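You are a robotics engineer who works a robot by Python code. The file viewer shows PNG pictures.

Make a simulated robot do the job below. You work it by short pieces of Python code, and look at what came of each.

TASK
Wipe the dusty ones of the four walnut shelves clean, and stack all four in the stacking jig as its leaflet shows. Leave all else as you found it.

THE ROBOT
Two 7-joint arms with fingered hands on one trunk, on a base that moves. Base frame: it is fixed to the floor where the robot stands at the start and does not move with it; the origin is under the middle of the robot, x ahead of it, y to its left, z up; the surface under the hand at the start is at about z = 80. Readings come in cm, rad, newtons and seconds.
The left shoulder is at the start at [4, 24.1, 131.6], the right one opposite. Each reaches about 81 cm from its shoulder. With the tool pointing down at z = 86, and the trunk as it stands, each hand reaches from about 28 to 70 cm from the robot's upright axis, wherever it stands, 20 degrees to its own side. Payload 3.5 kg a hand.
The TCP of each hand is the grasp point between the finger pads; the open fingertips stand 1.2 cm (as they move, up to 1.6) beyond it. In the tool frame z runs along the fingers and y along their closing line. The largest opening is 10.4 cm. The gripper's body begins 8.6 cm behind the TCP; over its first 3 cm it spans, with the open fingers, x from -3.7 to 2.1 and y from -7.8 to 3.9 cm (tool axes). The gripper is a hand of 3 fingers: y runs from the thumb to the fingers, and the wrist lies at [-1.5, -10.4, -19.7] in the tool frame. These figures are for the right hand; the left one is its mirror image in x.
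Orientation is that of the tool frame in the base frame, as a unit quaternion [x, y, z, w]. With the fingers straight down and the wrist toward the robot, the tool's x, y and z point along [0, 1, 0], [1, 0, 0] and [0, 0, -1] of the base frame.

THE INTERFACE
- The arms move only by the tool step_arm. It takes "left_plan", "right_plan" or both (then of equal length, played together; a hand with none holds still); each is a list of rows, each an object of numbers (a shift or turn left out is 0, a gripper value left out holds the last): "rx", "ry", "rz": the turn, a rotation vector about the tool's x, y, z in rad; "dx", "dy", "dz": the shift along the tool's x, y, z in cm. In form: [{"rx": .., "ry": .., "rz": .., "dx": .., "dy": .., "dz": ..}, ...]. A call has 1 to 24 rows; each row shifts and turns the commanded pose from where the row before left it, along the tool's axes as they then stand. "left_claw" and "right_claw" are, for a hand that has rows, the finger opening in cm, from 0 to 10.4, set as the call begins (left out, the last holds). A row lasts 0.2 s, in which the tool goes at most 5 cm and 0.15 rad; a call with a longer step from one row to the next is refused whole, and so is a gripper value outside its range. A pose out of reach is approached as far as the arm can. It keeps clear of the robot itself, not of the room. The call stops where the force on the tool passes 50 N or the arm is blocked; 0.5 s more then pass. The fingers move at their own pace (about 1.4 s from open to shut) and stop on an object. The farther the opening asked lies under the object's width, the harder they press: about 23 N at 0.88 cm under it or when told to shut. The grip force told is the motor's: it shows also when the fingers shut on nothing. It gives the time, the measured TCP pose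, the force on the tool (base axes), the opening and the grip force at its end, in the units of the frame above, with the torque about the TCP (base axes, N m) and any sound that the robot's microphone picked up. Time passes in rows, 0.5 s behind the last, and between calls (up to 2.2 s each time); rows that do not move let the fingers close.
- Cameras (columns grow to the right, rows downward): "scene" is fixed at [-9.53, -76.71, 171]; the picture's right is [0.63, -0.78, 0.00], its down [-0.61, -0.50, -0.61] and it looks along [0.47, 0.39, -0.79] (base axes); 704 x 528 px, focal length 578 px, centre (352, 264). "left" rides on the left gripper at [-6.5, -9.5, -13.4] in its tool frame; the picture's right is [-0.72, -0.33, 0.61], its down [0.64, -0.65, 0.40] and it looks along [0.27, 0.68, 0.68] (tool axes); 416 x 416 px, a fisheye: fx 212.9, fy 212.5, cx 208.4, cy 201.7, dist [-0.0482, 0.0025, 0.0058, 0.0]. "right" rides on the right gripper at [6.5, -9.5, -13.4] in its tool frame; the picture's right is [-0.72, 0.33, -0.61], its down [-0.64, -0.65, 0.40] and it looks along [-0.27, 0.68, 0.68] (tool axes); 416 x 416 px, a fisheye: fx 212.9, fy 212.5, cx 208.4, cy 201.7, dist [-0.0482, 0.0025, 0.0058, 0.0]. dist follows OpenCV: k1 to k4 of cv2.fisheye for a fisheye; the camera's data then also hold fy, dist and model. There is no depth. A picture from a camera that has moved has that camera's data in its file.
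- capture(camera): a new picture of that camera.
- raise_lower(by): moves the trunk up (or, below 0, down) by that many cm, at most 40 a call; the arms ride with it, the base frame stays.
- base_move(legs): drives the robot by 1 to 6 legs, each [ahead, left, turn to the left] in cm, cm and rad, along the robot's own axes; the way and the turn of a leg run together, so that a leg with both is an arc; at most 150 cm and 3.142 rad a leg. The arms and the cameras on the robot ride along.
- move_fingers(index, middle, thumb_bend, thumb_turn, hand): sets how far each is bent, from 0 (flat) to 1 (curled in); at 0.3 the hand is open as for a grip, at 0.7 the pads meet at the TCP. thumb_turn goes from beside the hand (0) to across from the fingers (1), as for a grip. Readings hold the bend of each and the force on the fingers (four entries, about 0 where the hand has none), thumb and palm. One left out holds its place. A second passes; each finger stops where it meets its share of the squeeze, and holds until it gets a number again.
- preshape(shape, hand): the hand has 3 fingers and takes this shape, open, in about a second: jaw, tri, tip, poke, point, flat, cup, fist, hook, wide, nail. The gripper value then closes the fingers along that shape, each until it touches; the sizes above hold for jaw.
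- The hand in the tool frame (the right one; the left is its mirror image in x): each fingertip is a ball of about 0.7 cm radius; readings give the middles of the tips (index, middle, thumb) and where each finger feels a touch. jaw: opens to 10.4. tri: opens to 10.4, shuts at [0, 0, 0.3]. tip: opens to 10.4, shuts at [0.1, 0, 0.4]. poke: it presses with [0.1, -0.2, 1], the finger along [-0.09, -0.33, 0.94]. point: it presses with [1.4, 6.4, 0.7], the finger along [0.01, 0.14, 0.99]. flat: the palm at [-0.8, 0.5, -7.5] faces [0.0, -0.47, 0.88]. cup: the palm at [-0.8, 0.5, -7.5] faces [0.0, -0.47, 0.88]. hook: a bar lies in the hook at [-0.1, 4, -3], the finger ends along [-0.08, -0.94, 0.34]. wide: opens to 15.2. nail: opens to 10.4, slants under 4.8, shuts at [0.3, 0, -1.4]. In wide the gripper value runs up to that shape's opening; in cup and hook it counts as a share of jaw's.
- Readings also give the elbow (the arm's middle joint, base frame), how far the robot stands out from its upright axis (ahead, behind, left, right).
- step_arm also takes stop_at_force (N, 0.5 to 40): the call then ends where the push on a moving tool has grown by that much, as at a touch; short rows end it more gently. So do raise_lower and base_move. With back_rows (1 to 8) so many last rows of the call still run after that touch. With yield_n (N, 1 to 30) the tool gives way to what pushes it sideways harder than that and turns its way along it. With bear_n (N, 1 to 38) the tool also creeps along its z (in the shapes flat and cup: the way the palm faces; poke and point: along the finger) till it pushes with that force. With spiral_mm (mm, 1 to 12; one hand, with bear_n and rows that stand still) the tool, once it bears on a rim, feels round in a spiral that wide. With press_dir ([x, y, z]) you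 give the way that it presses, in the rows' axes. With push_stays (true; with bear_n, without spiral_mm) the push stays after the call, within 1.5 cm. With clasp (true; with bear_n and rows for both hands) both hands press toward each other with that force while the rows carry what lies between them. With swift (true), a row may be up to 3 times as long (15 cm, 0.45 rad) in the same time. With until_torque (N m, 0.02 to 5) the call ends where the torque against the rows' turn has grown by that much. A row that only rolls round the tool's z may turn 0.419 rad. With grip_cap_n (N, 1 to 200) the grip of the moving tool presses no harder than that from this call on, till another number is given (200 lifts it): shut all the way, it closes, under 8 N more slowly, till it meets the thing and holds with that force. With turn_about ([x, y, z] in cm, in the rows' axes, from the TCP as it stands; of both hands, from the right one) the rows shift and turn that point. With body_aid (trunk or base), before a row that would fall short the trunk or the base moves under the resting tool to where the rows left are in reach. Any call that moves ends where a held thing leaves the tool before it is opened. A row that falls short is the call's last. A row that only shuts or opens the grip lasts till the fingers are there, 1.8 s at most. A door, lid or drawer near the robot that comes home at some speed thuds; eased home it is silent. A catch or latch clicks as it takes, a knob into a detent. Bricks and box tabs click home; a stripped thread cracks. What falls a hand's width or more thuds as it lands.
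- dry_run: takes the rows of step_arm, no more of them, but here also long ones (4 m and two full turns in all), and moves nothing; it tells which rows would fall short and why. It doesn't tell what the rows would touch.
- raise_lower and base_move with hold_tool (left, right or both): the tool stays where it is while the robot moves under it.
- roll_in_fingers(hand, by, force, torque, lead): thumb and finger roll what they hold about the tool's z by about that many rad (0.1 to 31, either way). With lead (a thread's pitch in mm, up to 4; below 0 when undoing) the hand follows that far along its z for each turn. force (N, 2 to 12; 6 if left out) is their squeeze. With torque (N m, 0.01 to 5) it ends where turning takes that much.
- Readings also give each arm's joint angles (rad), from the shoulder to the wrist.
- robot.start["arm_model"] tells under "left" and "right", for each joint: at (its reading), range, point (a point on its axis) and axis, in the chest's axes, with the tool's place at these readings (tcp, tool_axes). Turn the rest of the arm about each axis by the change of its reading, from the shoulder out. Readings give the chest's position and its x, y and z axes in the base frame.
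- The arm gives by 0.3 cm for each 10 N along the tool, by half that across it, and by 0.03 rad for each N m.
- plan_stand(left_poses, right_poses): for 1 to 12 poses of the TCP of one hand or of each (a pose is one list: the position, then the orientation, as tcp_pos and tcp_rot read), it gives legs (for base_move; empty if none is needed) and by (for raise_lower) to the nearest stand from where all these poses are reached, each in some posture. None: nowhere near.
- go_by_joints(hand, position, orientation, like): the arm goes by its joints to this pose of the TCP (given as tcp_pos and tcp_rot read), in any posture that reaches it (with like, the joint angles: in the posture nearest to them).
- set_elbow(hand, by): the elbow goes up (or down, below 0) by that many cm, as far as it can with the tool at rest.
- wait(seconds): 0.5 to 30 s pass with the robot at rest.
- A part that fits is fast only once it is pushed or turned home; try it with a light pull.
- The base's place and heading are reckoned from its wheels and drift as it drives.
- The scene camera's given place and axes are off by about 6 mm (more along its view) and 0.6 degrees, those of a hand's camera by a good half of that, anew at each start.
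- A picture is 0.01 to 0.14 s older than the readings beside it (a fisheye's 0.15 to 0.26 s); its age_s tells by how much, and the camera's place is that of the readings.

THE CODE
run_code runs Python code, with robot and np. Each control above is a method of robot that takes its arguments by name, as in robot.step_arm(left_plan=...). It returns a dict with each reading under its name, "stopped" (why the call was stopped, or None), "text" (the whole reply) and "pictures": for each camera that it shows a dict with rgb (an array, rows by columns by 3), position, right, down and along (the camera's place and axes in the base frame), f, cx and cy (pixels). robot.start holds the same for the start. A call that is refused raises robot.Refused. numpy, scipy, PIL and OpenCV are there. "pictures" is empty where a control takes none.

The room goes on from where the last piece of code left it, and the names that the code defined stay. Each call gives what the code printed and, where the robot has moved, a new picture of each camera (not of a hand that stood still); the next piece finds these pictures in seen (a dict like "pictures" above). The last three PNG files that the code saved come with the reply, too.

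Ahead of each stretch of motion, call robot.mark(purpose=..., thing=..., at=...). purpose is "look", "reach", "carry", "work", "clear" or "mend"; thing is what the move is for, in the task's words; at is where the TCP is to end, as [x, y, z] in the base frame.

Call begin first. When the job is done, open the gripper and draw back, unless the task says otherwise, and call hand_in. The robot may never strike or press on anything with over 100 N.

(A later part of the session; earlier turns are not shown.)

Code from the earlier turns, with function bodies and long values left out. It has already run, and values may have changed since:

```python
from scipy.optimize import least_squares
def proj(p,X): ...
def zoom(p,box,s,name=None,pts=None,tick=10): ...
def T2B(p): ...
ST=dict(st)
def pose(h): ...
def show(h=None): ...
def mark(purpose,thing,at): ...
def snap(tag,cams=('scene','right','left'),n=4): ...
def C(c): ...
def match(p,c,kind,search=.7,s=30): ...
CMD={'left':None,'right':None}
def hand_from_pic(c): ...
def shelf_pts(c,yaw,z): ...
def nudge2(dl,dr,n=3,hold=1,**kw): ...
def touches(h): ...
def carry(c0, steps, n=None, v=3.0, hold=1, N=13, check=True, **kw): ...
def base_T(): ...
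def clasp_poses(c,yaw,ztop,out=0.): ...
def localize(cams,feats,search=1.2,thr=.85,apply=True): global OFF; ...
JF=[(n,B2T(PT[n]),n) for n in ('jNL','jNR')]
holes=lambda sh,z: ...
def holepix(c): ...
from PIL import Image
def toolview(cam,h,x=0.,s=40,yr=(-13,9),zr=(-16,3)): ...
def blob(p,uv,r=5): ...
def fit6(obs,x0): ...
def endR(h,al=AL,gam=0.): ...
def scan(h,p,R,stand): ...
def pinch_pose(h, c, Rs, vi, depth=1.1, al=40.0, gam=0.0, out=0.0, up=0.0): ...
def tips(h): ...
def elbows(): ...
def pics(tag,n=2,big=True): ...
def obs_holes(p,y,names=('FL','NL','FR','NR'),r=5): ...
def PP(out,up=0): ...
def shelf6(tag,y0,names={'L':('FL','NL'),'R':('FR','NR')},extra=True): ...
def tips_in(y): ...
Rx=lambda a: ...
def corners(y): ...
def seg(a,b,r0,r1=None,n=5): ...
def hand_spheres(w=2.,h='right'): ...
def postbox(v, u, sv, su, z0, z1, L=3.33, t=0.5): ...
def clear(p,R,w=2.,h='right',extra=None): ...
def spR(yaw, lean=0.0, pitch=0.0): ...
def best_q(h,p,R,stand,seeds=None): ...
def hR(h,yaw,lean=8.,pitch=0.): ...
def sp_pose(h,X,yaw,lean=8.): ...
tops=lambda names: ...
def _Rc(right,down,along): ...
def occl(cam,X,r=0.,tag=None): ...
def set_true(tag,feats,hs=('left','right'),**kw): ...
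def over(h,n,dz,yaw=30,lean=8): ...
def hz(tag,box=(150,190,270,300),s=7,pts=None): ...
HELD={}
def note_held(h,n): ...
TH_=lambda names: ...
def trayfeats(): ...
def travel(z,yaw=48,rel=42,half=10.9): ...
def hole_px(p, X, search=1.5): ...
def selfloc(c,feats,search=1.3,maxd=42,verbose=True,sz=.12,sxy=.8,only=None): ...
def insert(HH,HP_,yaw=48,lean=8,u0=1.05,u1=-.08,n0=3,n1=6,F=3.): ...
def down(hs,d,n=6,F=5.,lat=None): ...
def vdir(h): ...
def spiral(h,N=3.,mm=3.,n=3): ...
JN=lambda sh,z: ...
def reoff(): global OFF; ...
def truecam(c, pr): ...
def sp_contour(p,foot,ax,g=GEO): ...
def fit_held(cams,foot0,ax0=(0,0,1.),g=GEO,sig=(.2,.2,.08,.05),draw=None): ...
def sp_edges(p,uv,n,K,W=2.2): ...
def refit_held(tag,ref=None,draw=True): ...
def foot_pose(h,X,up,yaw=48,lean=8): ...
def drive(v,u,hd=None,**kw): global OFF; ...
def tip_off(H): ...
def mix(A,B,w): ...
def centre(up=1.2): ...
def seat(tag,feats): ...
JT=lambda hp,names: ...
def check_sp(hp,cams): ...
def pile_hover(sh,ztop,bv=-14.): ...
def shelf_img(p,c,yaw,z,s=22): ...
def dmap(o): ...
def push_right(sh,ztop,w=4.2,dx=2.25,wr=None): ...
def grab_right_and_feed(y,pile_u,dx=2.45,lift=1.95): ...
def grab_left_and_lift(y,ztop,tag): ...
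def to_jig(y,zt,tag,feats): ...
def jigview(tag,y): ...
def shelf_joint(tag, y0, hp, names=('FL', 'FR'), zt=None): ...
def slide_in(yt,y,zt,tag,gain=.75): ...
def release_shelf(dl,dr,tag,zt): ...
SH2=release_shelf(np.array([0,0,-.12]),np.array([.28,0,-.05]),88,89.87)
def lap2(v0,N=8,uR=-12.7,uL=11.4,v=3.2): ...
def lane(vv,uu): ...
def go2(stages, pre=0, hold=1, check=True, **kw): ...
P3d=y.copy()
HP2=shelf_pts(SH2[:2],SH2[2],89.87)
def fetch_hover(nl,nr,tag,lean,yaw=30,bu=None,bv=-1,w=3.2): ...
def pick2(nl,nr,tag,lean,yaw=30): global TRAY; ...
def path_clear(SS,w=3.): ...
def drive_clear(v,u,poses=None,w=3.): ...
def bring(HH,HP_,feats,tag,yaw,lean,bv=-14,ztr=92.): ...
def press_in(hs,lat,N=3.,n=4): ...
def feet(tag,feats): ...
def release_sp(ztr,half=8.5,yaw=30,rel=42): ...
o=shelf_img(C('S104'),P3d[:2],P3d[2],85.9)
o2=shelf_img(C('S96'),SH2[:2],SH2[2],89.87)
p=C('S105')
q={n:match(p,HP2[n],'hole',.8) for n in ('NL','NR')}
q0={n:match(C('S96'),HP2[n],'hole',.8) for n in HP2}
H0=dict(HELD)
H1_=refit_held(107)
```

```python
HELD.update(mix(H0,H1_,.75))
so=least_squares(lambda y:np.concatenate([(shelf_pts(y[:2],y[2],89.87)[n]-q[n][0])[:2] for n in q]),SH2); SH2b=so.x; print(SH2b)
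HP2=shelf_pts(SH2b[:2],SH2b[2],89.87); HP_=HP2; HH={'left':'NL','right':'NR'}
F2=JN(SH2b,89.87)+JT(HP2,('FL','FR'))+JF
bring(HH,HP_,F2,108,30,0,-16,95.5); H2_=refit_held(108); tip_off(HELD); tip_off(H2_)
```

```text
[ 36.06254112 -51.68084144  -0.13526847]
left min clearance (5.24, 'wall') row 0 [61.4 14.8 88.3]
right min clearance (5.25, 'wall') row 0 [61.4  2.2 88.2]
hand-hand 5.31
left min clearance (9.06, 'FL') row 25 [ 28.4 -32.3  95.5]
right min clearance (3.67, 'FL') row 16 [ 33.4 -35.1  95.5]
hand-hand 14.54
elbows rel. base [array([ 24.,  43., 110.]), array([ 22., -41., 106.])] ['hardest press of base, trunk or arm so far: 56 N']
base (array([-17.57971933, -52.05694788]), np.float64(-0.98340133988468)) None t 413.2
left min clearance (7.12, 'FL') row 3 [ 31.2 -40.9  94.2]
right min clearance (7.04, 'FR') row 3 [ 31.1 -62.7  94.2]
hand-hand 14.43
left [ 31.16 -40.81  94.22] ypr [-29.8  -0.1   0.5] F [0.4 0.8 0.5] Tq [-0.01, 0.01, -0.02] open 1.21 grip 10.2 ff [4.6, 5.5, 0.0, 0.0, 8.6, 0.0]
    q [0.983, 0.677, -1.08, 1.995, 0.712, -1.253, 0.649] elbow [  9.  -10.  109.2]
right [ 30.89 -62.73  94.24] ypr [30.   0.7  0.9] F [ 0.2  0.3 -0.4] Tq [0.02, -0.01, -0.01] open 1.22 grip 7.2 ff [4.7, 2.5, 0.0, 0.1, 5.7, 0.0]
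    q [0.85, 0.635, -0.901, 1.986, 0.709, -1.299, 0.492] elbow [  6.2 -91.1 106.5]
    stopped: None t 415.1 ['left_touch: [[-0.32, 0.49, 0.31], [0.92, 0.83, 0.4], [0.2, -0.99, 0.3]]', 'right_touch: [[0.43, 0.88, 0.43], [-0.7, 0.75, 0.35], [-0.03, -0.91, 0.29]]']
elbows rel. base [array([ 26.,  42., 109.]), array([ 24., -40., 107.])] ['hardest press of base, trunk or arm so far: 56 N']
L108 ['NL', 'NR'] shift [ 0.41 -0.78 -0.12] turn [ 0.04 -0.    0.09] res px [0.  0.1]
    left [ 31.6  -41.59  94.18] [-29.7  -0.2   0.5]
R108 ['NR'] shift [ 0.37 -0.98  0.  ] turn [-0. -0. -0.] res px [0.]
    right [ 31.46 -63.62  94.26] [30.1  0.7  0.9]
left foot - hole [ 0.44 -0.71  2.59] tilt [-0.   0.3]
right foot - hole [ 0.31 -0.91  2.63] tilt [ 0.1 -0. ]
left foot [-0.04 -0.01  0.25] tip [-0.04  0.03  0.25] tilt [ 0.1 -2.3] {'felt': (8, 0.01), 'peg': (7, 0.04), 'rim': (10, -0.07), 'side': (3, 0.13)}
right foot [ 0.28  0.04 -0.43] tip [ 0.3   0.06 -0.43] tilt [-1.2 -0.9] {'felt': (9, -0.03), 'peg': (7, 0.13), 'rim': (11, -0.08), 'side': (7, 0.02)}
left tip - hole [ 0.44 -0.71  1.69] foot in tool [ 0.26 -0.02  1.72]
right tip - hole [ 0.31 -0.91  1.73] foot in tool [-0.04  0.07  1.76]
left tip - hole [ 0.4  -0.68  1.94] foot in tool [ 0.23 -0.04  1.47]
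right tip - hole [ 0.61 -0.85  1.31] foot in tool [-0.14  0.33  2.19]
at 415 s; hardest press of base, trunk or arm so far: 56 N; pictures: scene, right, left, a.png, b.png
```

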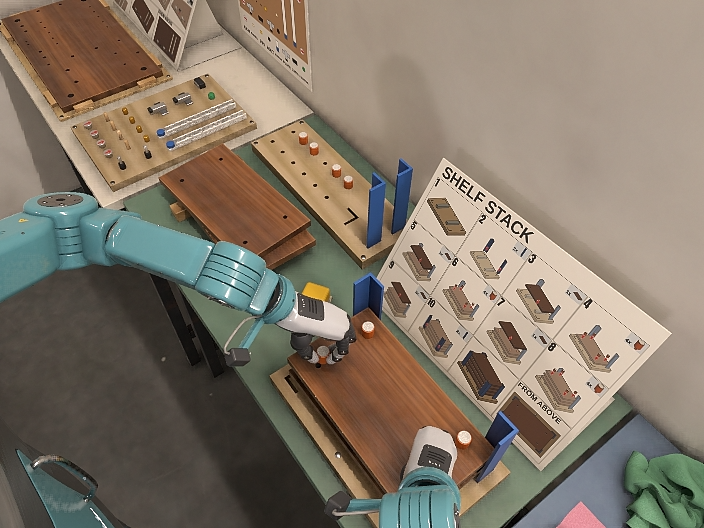

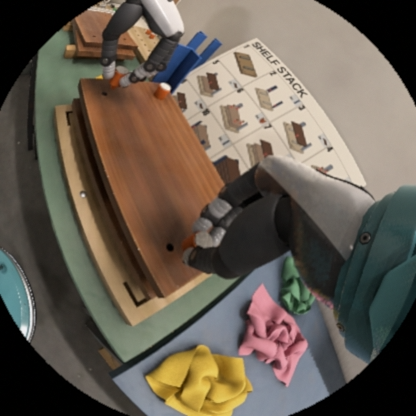

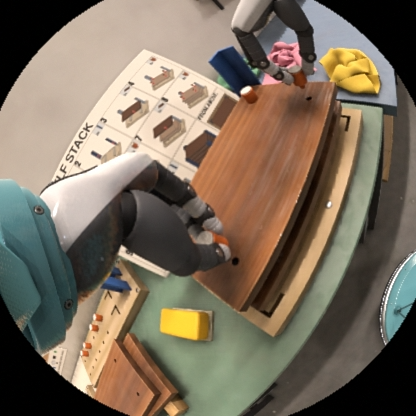

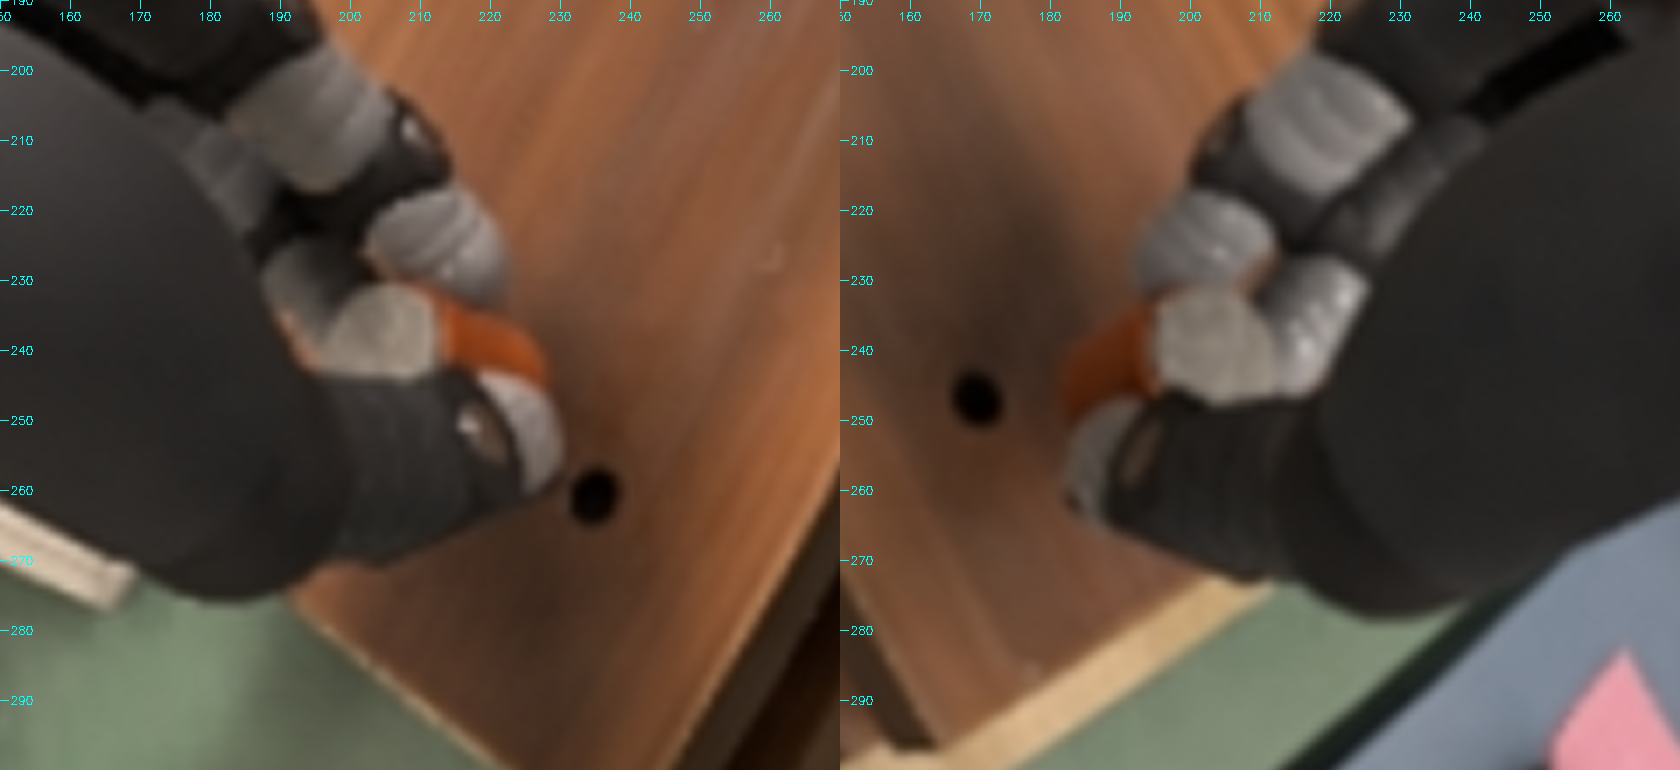

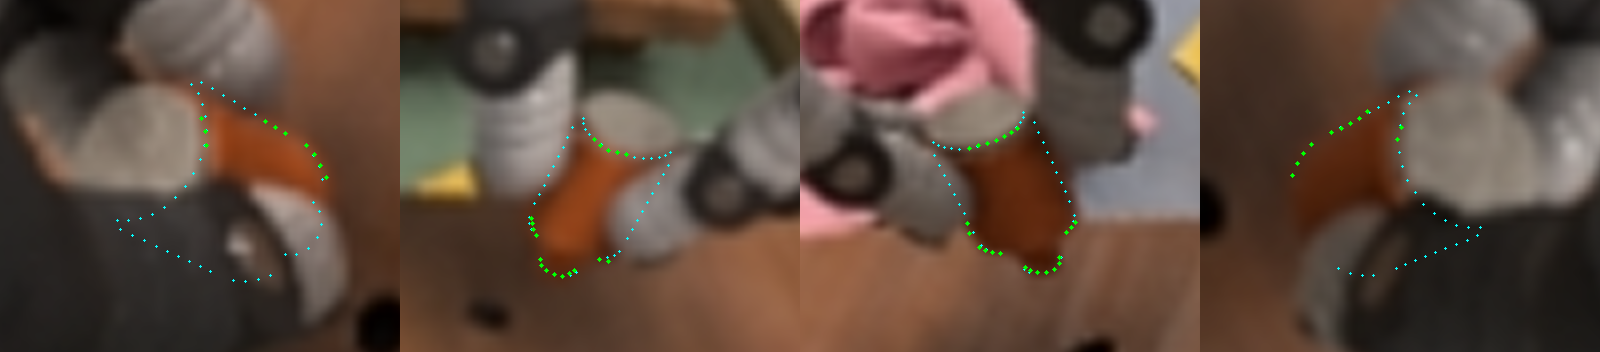

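```python
reoff(); snap(108,n=8); 
for c in ('L108','R108'):
    p=C(c)
    for n,X,kind in F2:
        uv=proj(p,T2B(X)); 
        if not(10<uv[0]<406 and 10<uv[1]<406): continue
        q_,sc=match(p,X,kind,.9); print(c,n,uv.round(0),'occl',occl(p,X,.1),(q_-X).round(2),round(sc,2),'d',np.linalg.norm(T2B(X)-p['position']).round(0))
set_true(108,F2,search=.9); H2_=refit_held(108); tip_off(HELD); tip_off(H2_)
```

```text
L108 NL [236. 262.] occl False [ 0.18 -0.04  0.  ] 0.97 d 21.0
L108 NR [309.  99.] occl False [ 0.15 -0.24  0.  ] 0.93 d 29.0
L108 tFL [170. 223.] occl True [0. 0. 0.] -1 d 26.0
L108 tFR [246.  91.] occl False [ 0.45 -0.47  0.  ] 0.73 d 33.0
L108 jNL [270. 315.] occl False [0.14 0.03 0.  ] 0.27 d 27.0
L108 jNR [348. 116.] occl False [-0.01  0.14  0.  ] 0.28 d 36.0
R108 NL [104.  96.] occl False [0.22 0.63 0.  ] 0.89 d 31.0
R108 NR [169. 248.] occl False [0.13 0.14 0.  ] 0.96 d 21.0
R108 tFL [164.  89.] occl False [0. 0. 0.] -1 d 35.0
R108 tFR [237. 214.] occl True [ 0.88 -0.03  0.  ] 0.51 d 26.0
R108 jNL [ 67. 113.] occl False [0.14 0.29 0.  ] 0.23 d 37.0
R108 jNR [138. 305.] occl False [-0.05  0.2   0.  ] 0.27 d 27.0
L108 ['NL', 'NR'] shift [-0.09  0.06 -0.13] turn [ 0.04 -0.    0.08] res px [0.  0.1]
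    left [ 31.6  -41.6   94.18] [-29.7  -0.2   0.5]
R108 ['NL', 'NR'] shift [ 0.06 -0.13 -0.29] turn [-0.15 -0.    0.08] res px [0.2 0.1]
    right [ 31.64 -63.6   93.97] [30.2  0.6  0.8]
left foot [ 0.04 -0.01  0.06] tip [ 0.04 -0.01  0.06] tilt [ 0.3 -0.1] {'felt': (3, 0.04), 'peg': (7, 0.06), 'rim': (9, -0.03), 'side': (4, -0.02)}
right foot [ 0.08  0.04 -0.12] tip [ 0.1   0.06 -0.12] tilt [-1.1 -0.7] {'felt': (7, -0.03), 'peg': (7, 0.06), 'rim': (11, -0.07), 'side': (7, 0.07)}
left tip - hole [ 0.44 -0.71  1.69] foot in tool [ 0.26 -0.02  1.72]
right tip - hole [ 0.5  -0.9   1.44] foot in tool [-0.04  0.07  1.76]
left tip - hole [ 0.48 -0.72  1.75] foot in tool [0.27 0.03 1.66]
right tip - hole [ 0.59 -0.85  1.32] foot in tool [-0.04  0.15  1.88]
at 415 s; hardest press of base, trunk or arm so far: 56 N; pictures: b.png
```

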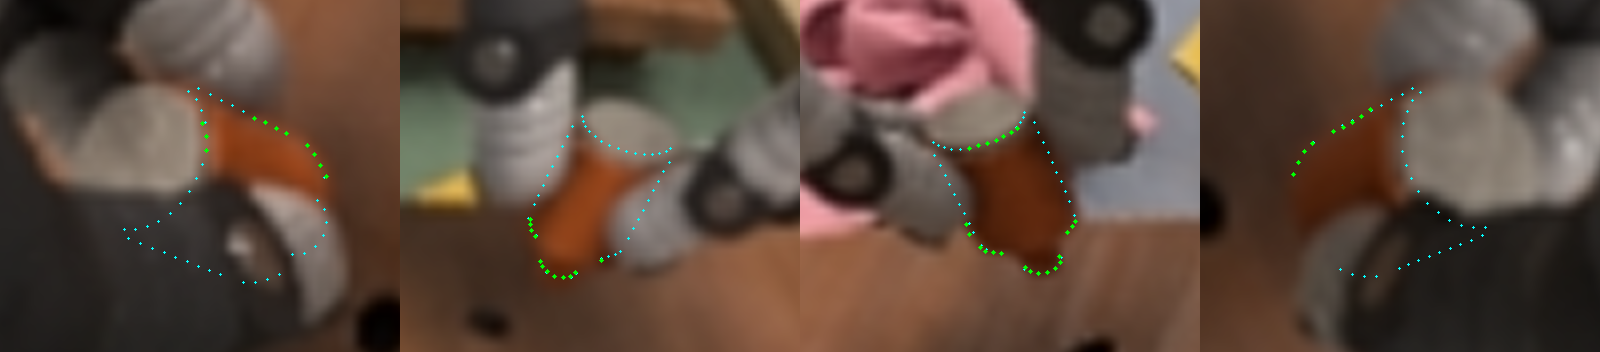

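```python
HELD.update(mix(HELD,H2_,.6))
mark('carry','spacers',foot_pose('right',HP_[HH['right']],0,30,0)[0])
insert(HH,HP_,u0=1.25,n0=5,F=3.5); show(); o=feet(109,F2); hz(109)
```

```text
left [ 31.2  -40.99  92.77] ypr [-29.8  -0.1   0.6] F [-0.1 -0.9  2.1] Tq [0.02, -0.01, 0.03] open 0.95 grip 9.9 ff [3.3, 6.0, 0.1, 0.0, 8.8, 0.1]
    q [0.946, 0.702, -1.086, 2.002, 0.688, -1.218, 0.646] elbow [  8.7 -10.2 108.8]
right [ 30.98 -62.52  92.98] ypr [30.   0.7  0.9] F [-0.3  0.1 -0.7] Tq [-0.03, -0.01, -0.02] open 1.35 grip 7.4 ff [4.5, 2.5, 0.0, 0.1, 5.6, 0.0]
    q [0.824, 0.614, -0.92, 1.988, 0.663, -1.292, 0.513] elbow [  6.8 -91.5 105.5]
    stopped: stopped in row 8 (left hand): the force on the tool changed by as much as was asked; the commanded pose now lies on the row's line, as far along as the tool got t 417.2 ['left_touch: [[-0.34, 0.54, 0.46], [0.98, 0.67, 0.36], [0.24, -1.02, 0.3]]', 'right_touch: [[0.45, 0.98, 0.43], [-0.79, 0.81, 0.36], [-0.19, -0.92, 0.33]]']
L109 ['NR'] shift [ 0.08  0.34 -0.01] turn [ 0.01 -0.    0.  ] res px [0.]
    left [ 31.15 -40.55  92.97] [-29.8  -0.1   0.5]
R109 ['NL'] shift [-0.13 -0.51 -0.01] turn [-0.01  0.    0.01] res px [0.]
    right [ 30.88 -62.99  92.91] [30.2  0.6  0.9]
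left foot - hole [0.02 0.33 1.42]
right foot - hole [-0.22 -0.26  1.21]
at 417 s; hardest press of base, trunk or arm so far: 56 N; pictures: scene, right, left, a.png
```

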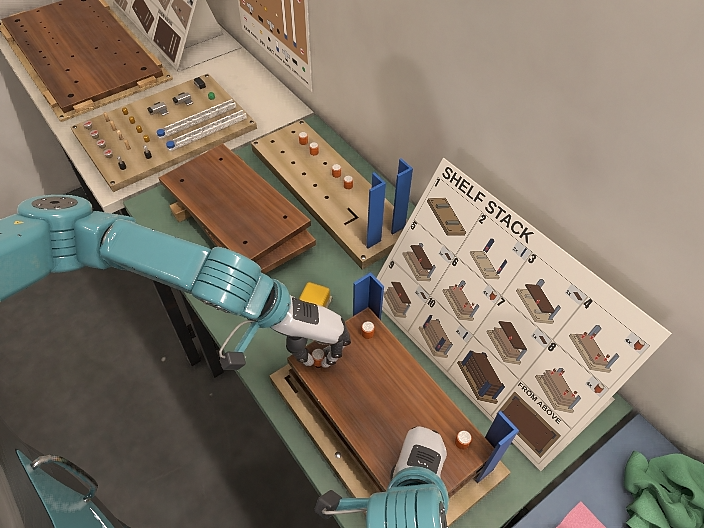

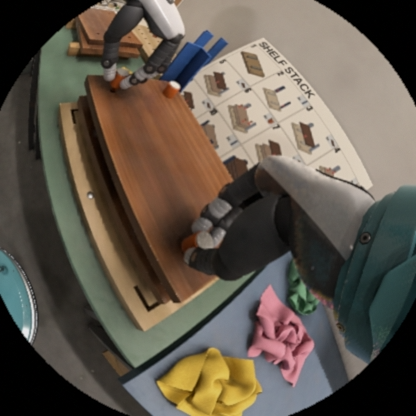

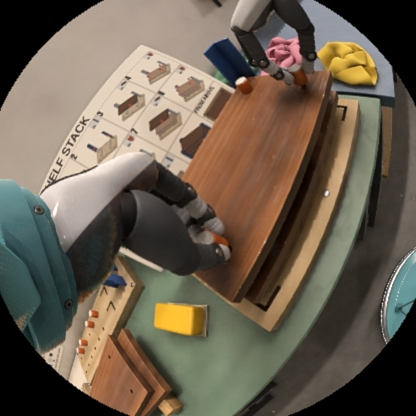

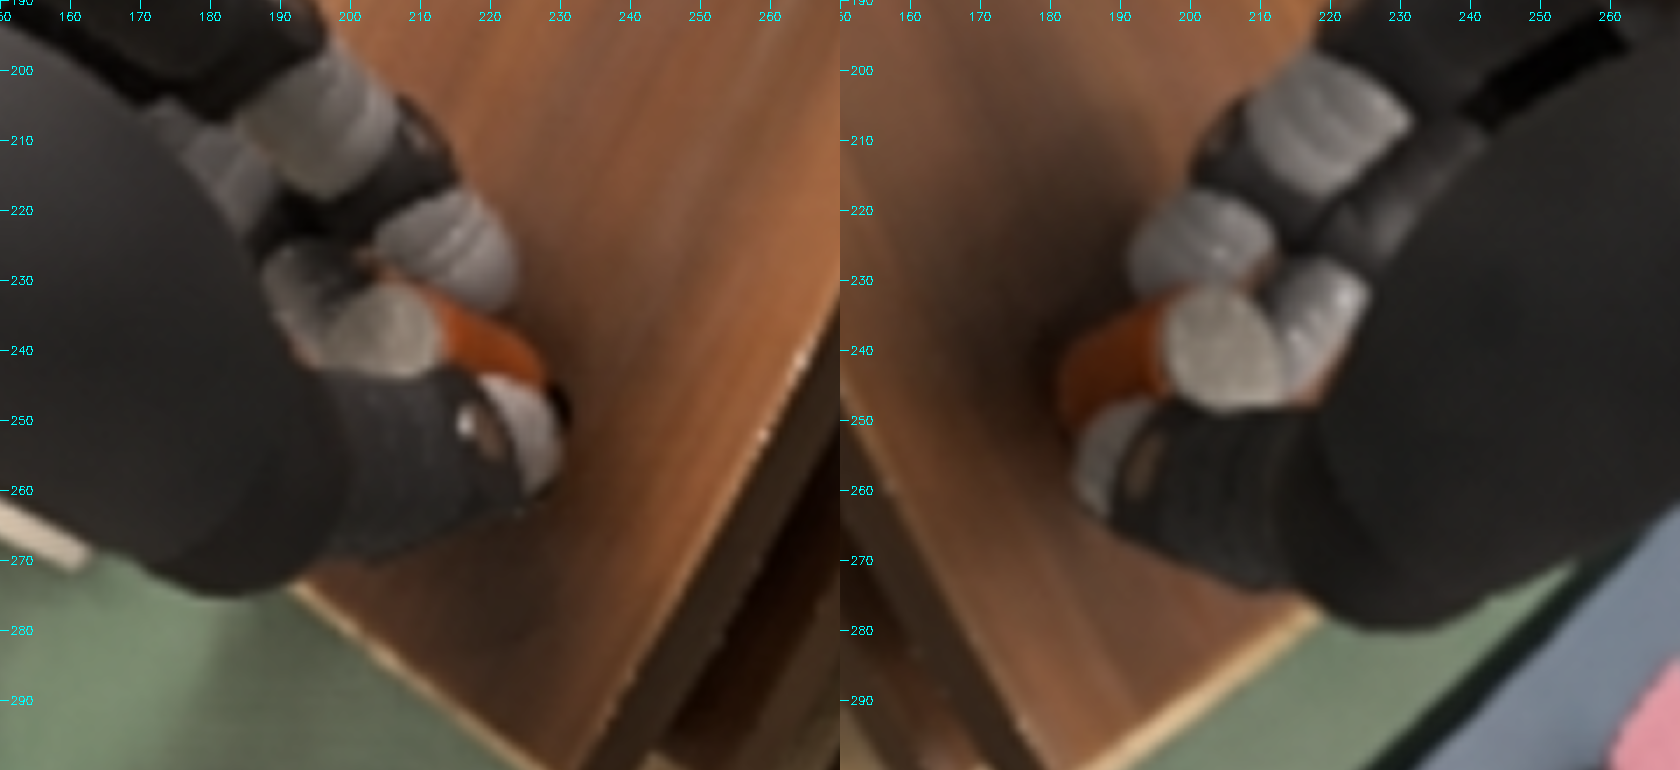

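```python
snap(109,n=12)
def carry_fix(tag,dl,dr):
    for h,d in (('left',dl),('right',dr)):
        p,R=hand_from_pic(h[0].upper()+str(tag)); CMD[h]=(p+d,R)
carry_fix(109,np.array([-.09,.06,-.15]),np.array([.06,-.13,-.27])); print(CMD['left'][0],CMD['right'][0])
TC=[truecam('L109',CMD['left']),truecam('R109',CMD['right'])]; dr=[]
for h in HH:
    p,R=CMD[h]; f0=p+R@HELD[h][0]; a0=R@HELD[h][1]; f,a,info=fit_held(TC,f0,a0,draw=dr,sig=(.2,.2,.1,.12))
    print(h,'prior tip',(f0-a0*.9-HP_[HH[h]]).round(2),'foot',(f-HP_[HH[h]]).round(2),'tip',(f-a*.9-HP_[HH[h]]).round(2),'tilt',np.degrees(a[:2]).round(1),info)
Image.fromarray(np.hstack(dr)).save('b.png')
def cross(tag,g=1.6):
    ims=[]
    for k,h in (('R%d'%tag,'left'),('L%d'%tag,'right')):
        p=truecam(k,CMD['left' if k[0]=='L' else 'right']); X=HP_[HH[h]]; c=proj(p,T2B(X)); box=(int(c[0])-22,int(c[1])-24,int(c[0])+22,int(c[1])+12)
        p['rgb']=np.clip(p['rgb'].astype(np.float32)*g,0,255).astype(np.uint8)
        ring=[proj(p,T2B(X+[.42*np.cos(a),.42*np.sin(a),0])) for a in np.linspace(0,6.28,8,endpoint=False)]
        ims.append(np.vstack([zoom(p,box,16,tick=0),zoom(p,box,16,tick=0,pts=ring)]))
    Image.fromarray(np.hstack(ims)).save('a.png')
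cross(109)
```

```text
[ 30.98814028 -40.83574701  92.82594594] [ 31.06971349 -62.61118406  92.6583723 ]
left prior tip [-0.15  0.05  0.37] foot [0.02 0.09 1.41] tip [0.13 0.08 0.52] tilt [-7.5  0.6] {np.str_('felt'): (3, -0.05), np.str_('peg'): (4, 0.13), np.str_('rim'): (5, -0.21), np.str_('side'): (2, 0.05)}
right prior tip [-0.02  0.13  0.06] foot [-0.49  0.15  1.13] tip [-0.61  0.17  0.24] tilt [ 7.4 -1.4] {np.str_('felt'): (3, -0.03), np.str_('peg'): (9, -0.1), np.str_('rim'): (8, 0.0), np.str_('side'): (13, -0.11)}
at 417 s; hardest press of base, trunk or arm so far: 56 N; pictures: b.png, a.png
```

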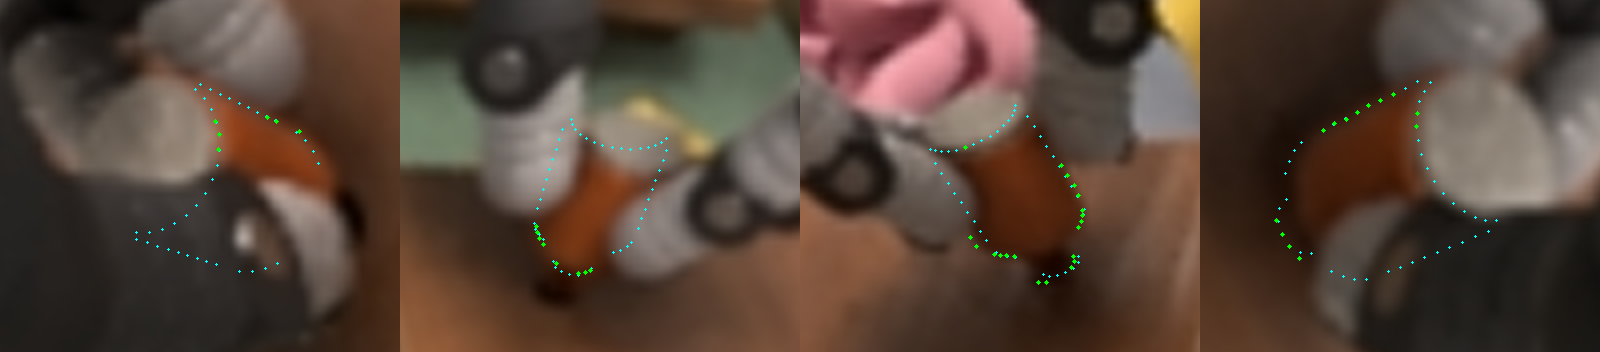

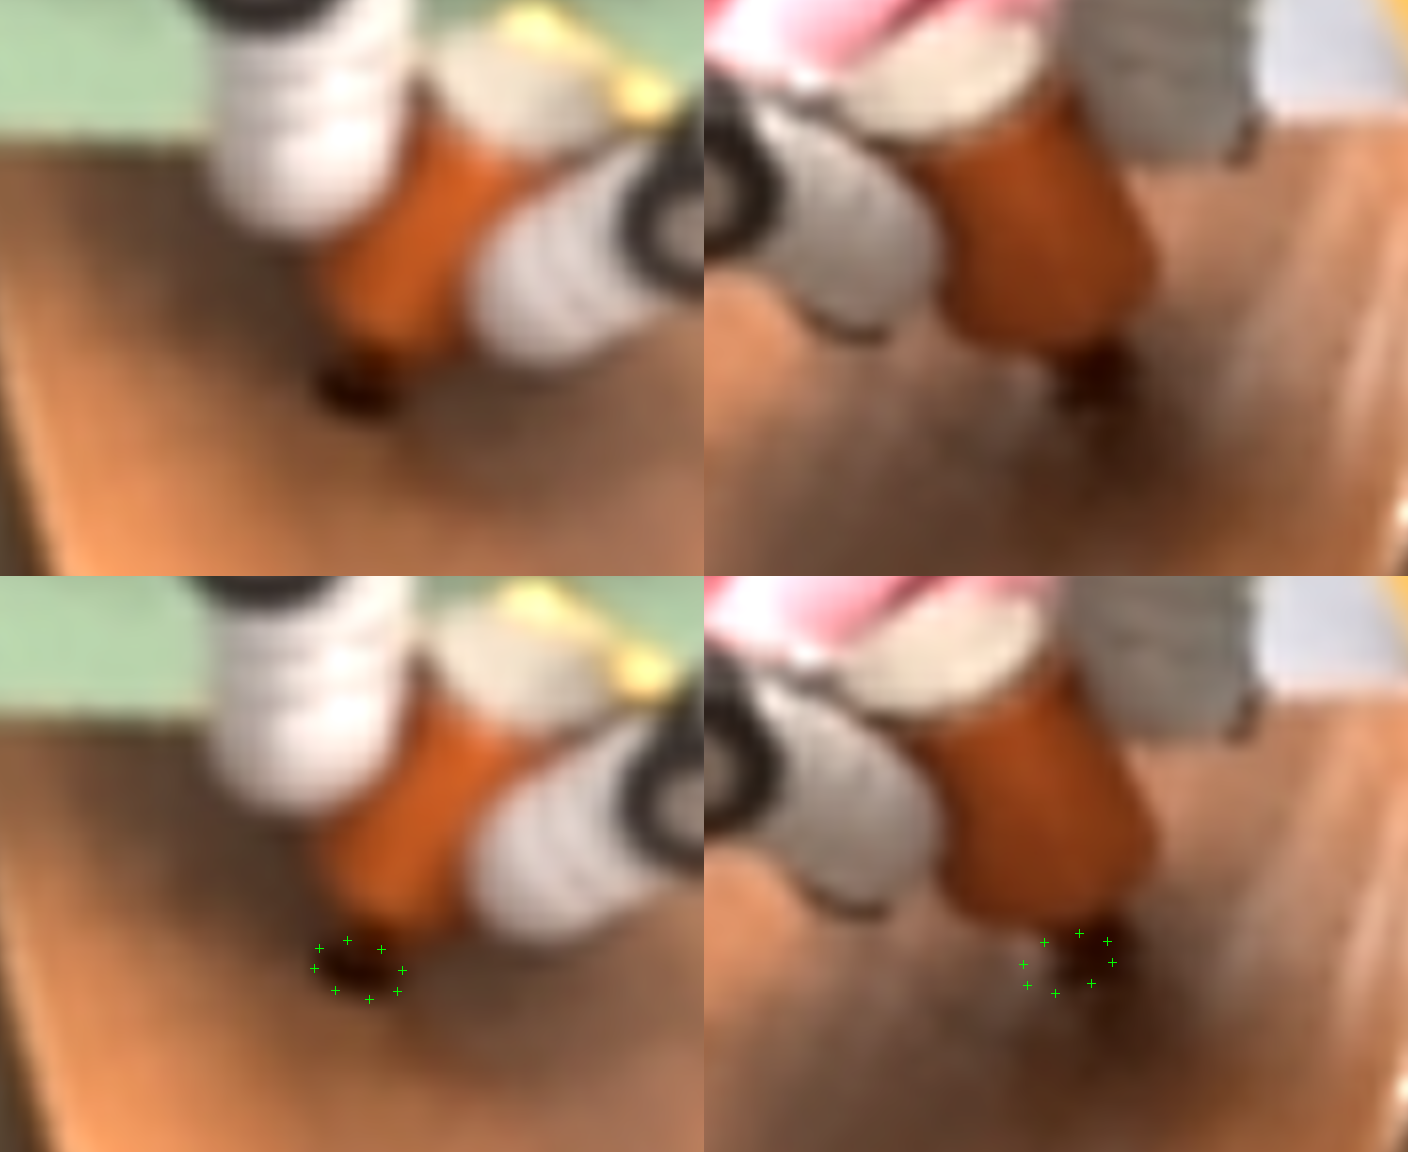

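```python
mark('mend','spacers',pose('left')[0]+[0,0,1.4])
down(['left','right'],{'left':-1.4,'right':1.08},n=5,F=3.5); show(); snap(110,n=12)
set_true(110,F2,search=.9); print(ST['left_fingertips'],ST['right_fingertips'])
hz(110); Image.open('a.png').save('c.png'); cross(110)
```

```text
left [ 31.21 -40.86  94.12] ypr [-29.8  -0.1   0.5] F [ 0.4 -0.1  0.5] Tq [-0.02, 0.01, 0.0] open 0.94 grip 10.1 ff [3.4, 5.8, 0.1, 0.0, 8.6, 0.0]
    q [0.967, 0.703, -1.072, 2.019, 0.714, -1.25, 0.648] elbow [  8.9 -10.6 109. ]
right [ 30.83 -62.51  91.9 ] ypr [30.   0.7  0.9] F [0.6 0.6 3.8] Tq [-0.04, 0.02, 0.01] open 1.38 grip 10.3 ff [5.2, 2.6, 0.0, 0.0, 6.6, 0.0]
    q [0.806, 0.613, -0.929, 1.972, 0.646, -1.264, 0.508] elbow [  6.4 -91.7 105.3]
    stopped: None t 419.3 ['left_touch: [[-0.26, 0.49, 0.36], [1.01, 0.68, 0.42], [0.23, -1.05, 0.31]]', 'right_touch: [[0.38, 0.98, 0.31], [-0.84, 0.79, 0.38], [-0.13, -0.91, 0.26]]']
L110 ['NL'] shift [-0.04  0.03 -0.  ] turn [0. 0. 0.] res px [0.]
    left [ 31.05 -40.85  94.23] [-29.7  -0.2   0.5]
R110 ['NL'] shift [-0.04 -0.61 -0.02] turn [-0.01  0.    0.  ] res px [0.]
    right [ 30.77 -63.09  91.91] [30.1  0.7  0.9]
[[-0.59, 0.92, 0.39], [1.04, 1.19, 0.39], [0.05, -1.55, 0.26]] [[0.6, 1.35, 0.41], [-1.12, 1.22, 0.43], [0.07, -1.5, 0.38]]
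at 419 s; hardest press of base, trunk or arm so far: 56 N; pictures: scene, right, left, c.png, a.png
```

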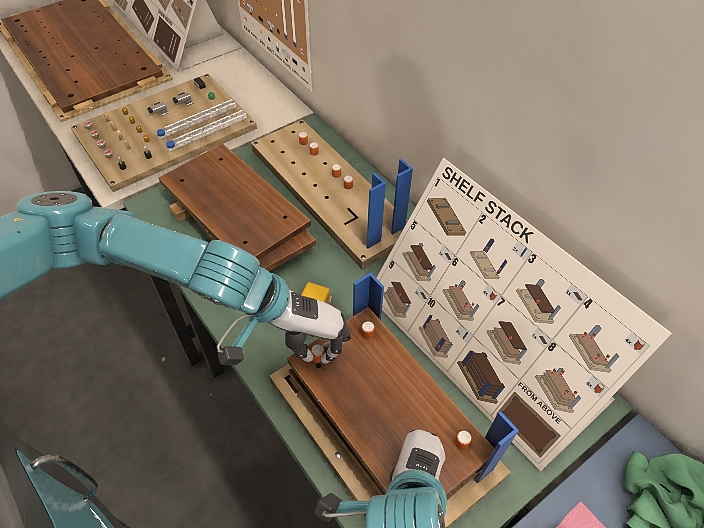

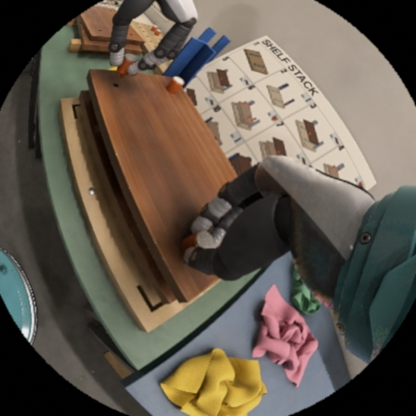

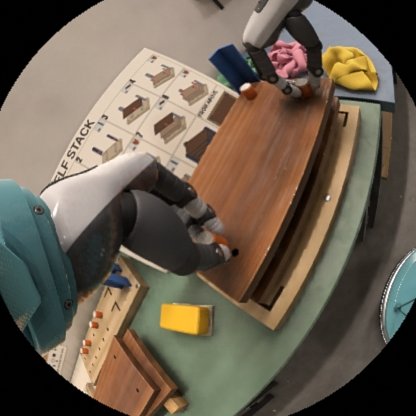

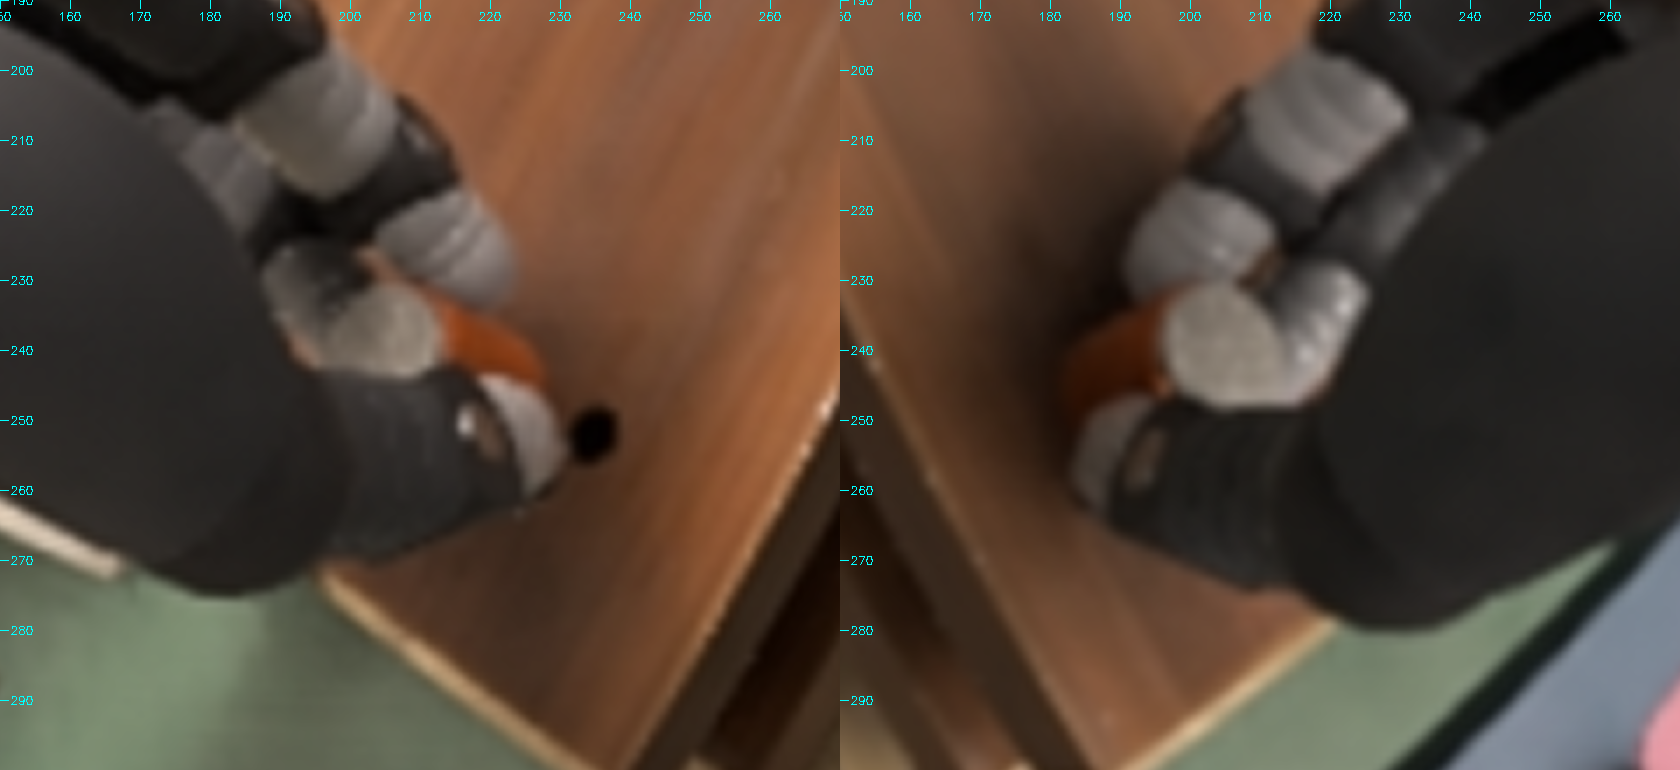

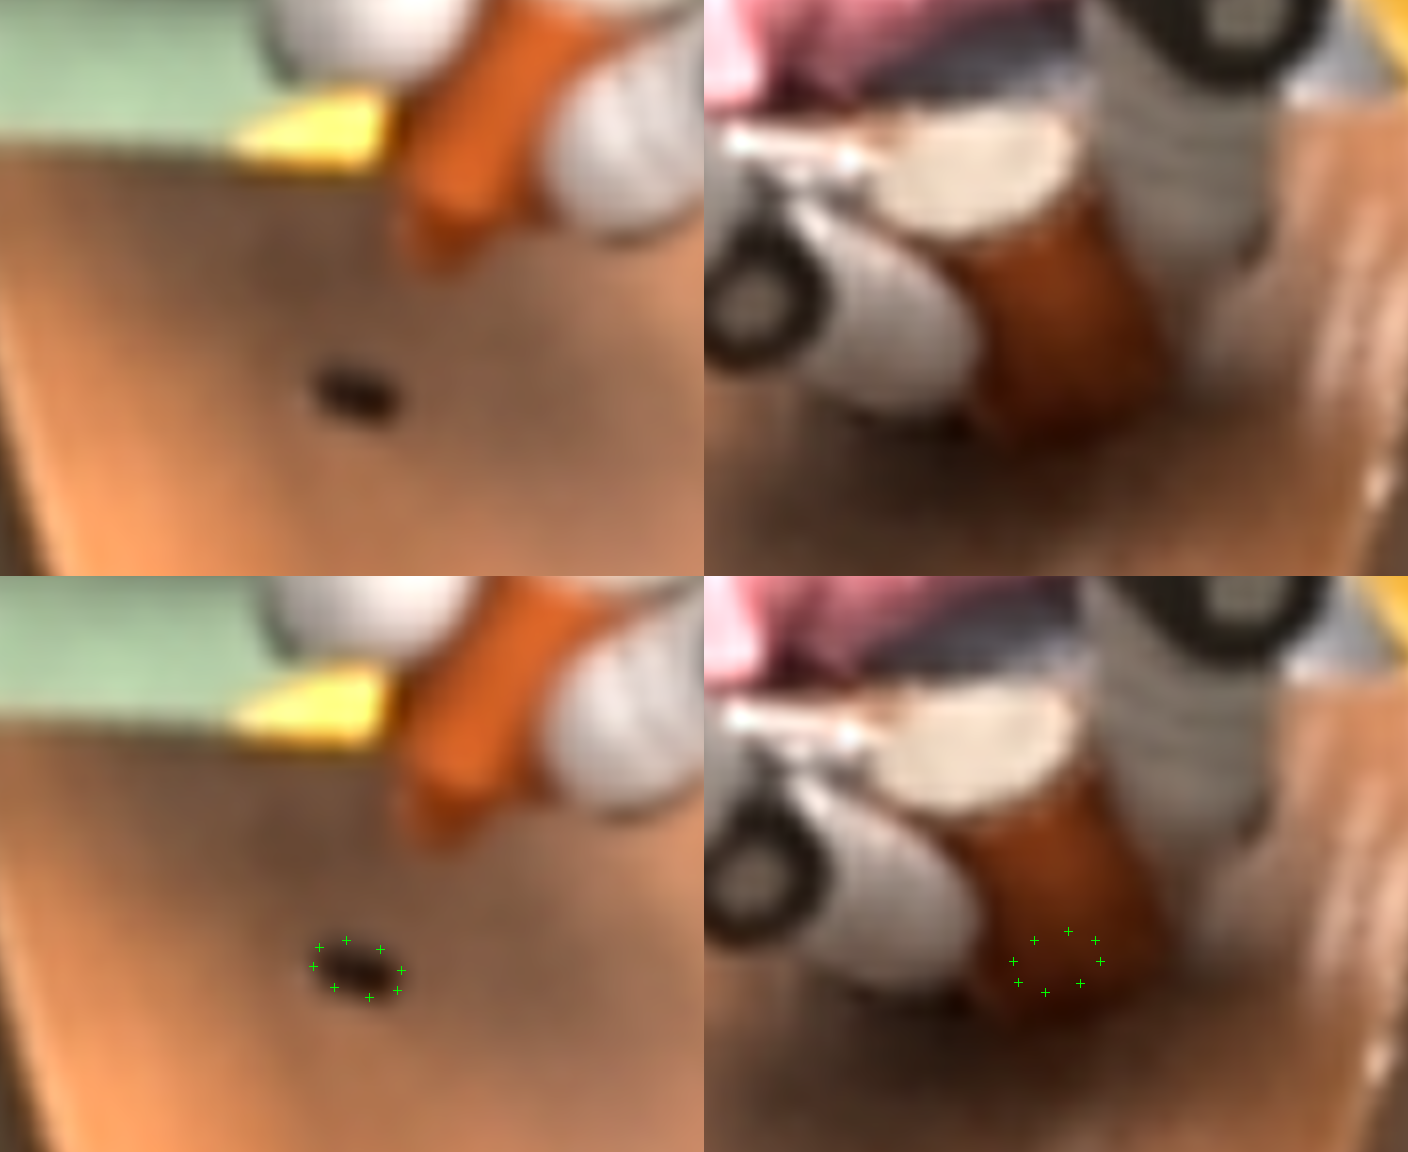

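```python
HP_=shelf_pts(SH2b[:2],SH2b[2],90.08); F2=JN(SH2b,90.08)+JT(HP_,('FL','FR'))
set_true(110,F2,search=.9)
print('right foot - hole',(CMD['right'][0]+CMD['right'][1]@HELD['right'][0]-HP_['NR']).round(2))
TC=[truecam('L110',CMD['left']),truecam('R110',CMD['right'])]; dr=[]
p,R=CMD['left']
for dx in (0,.2,.4):
    ft=HELD['left'][0]+[dx,0,0]; at=HELD['left'][1]+[-dx/1.4,0,0]; at/=np.linalg.norm(at)
    f,a,info=fit_held(TC,p+R@ft,R@at,draw=dr,sig=(.25,.25,.12,.15))
    print(dx,'foot',(f-HP_['NL']).round(2),'tip',(f-a*.9-HP_['NL']).round(2),'tilt',np.degrees(a[:2]).round(1),'in tool',(R.T@(f-p)).round(2),(R.T@a).round(2),{str(k):v for k,v in info.items()})
Image.fromarray(np.vstack([np.hstack(dr[i:i+2]) for i in (0,2,4)])).resize((1120,1478)).save('b.png')
a=zoom(C('L108'),(185,220,240,265),14); b=zoom(C('L110'),(185,220,240,265),14); Image.fromarray(np.hstack([a,b])).save('a.png')
```

```text
L110 ['NL'] shift [0.11 0.04 0.  ] turn [ 0. -0. -0.] res px [0.]
    left [ 31.19 -40.84  94.23] [-29.7  -0.2   0.5]
R110 ['NL'] shift [ 0.11 -0.33 -0.01] turn [-0.01 -0.   -0.01] res px [0.]
    right [ 30.93 -62.82  91.92] [30.1  0.7  0.9]
right foot - hole [-0.17 -0.08  0.01]
0 foot [0.11 0.11 2.36] tip [0.12 0.12 1.46] tilt [-0.5 -0.8] in tool [0.35 0.02 1.78] [-0.02  0.01 -1.  ] {'felt': (3, -0.04), 'peg': (7, 0.03), 'rim': (9, 0.01), 'side': (5, -0.11)}
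0.2 foot [0.06 0.13 2.55] tip [0.13 0.25 1.66] tilt [-5. -7.] in tool [ 0.34 -0.03  1.6 ] [-0.15 -0.01 -0.99] {'felt': (4, 0.01), 'peg': (5, 0.39), 'rim': (8, -0.1), 'side': (5, 0.06)}
0.4 foot [-0.01  0.16  2.72] tip [0.12 0.32 1.84] tilt [ -7.9 -10. ] in tool [ 0.33 -0.1   1.43] [-0.22 -0.03 -0.97] {'felt': (4, 0.03), 'peg': (5, 0.1), 'rim': (7, -0.33), 'side': (5, 0.21)}
at 419 s; hardest press of base, trunk or arm so far: 56 N; pictures: b.png, a.png
```

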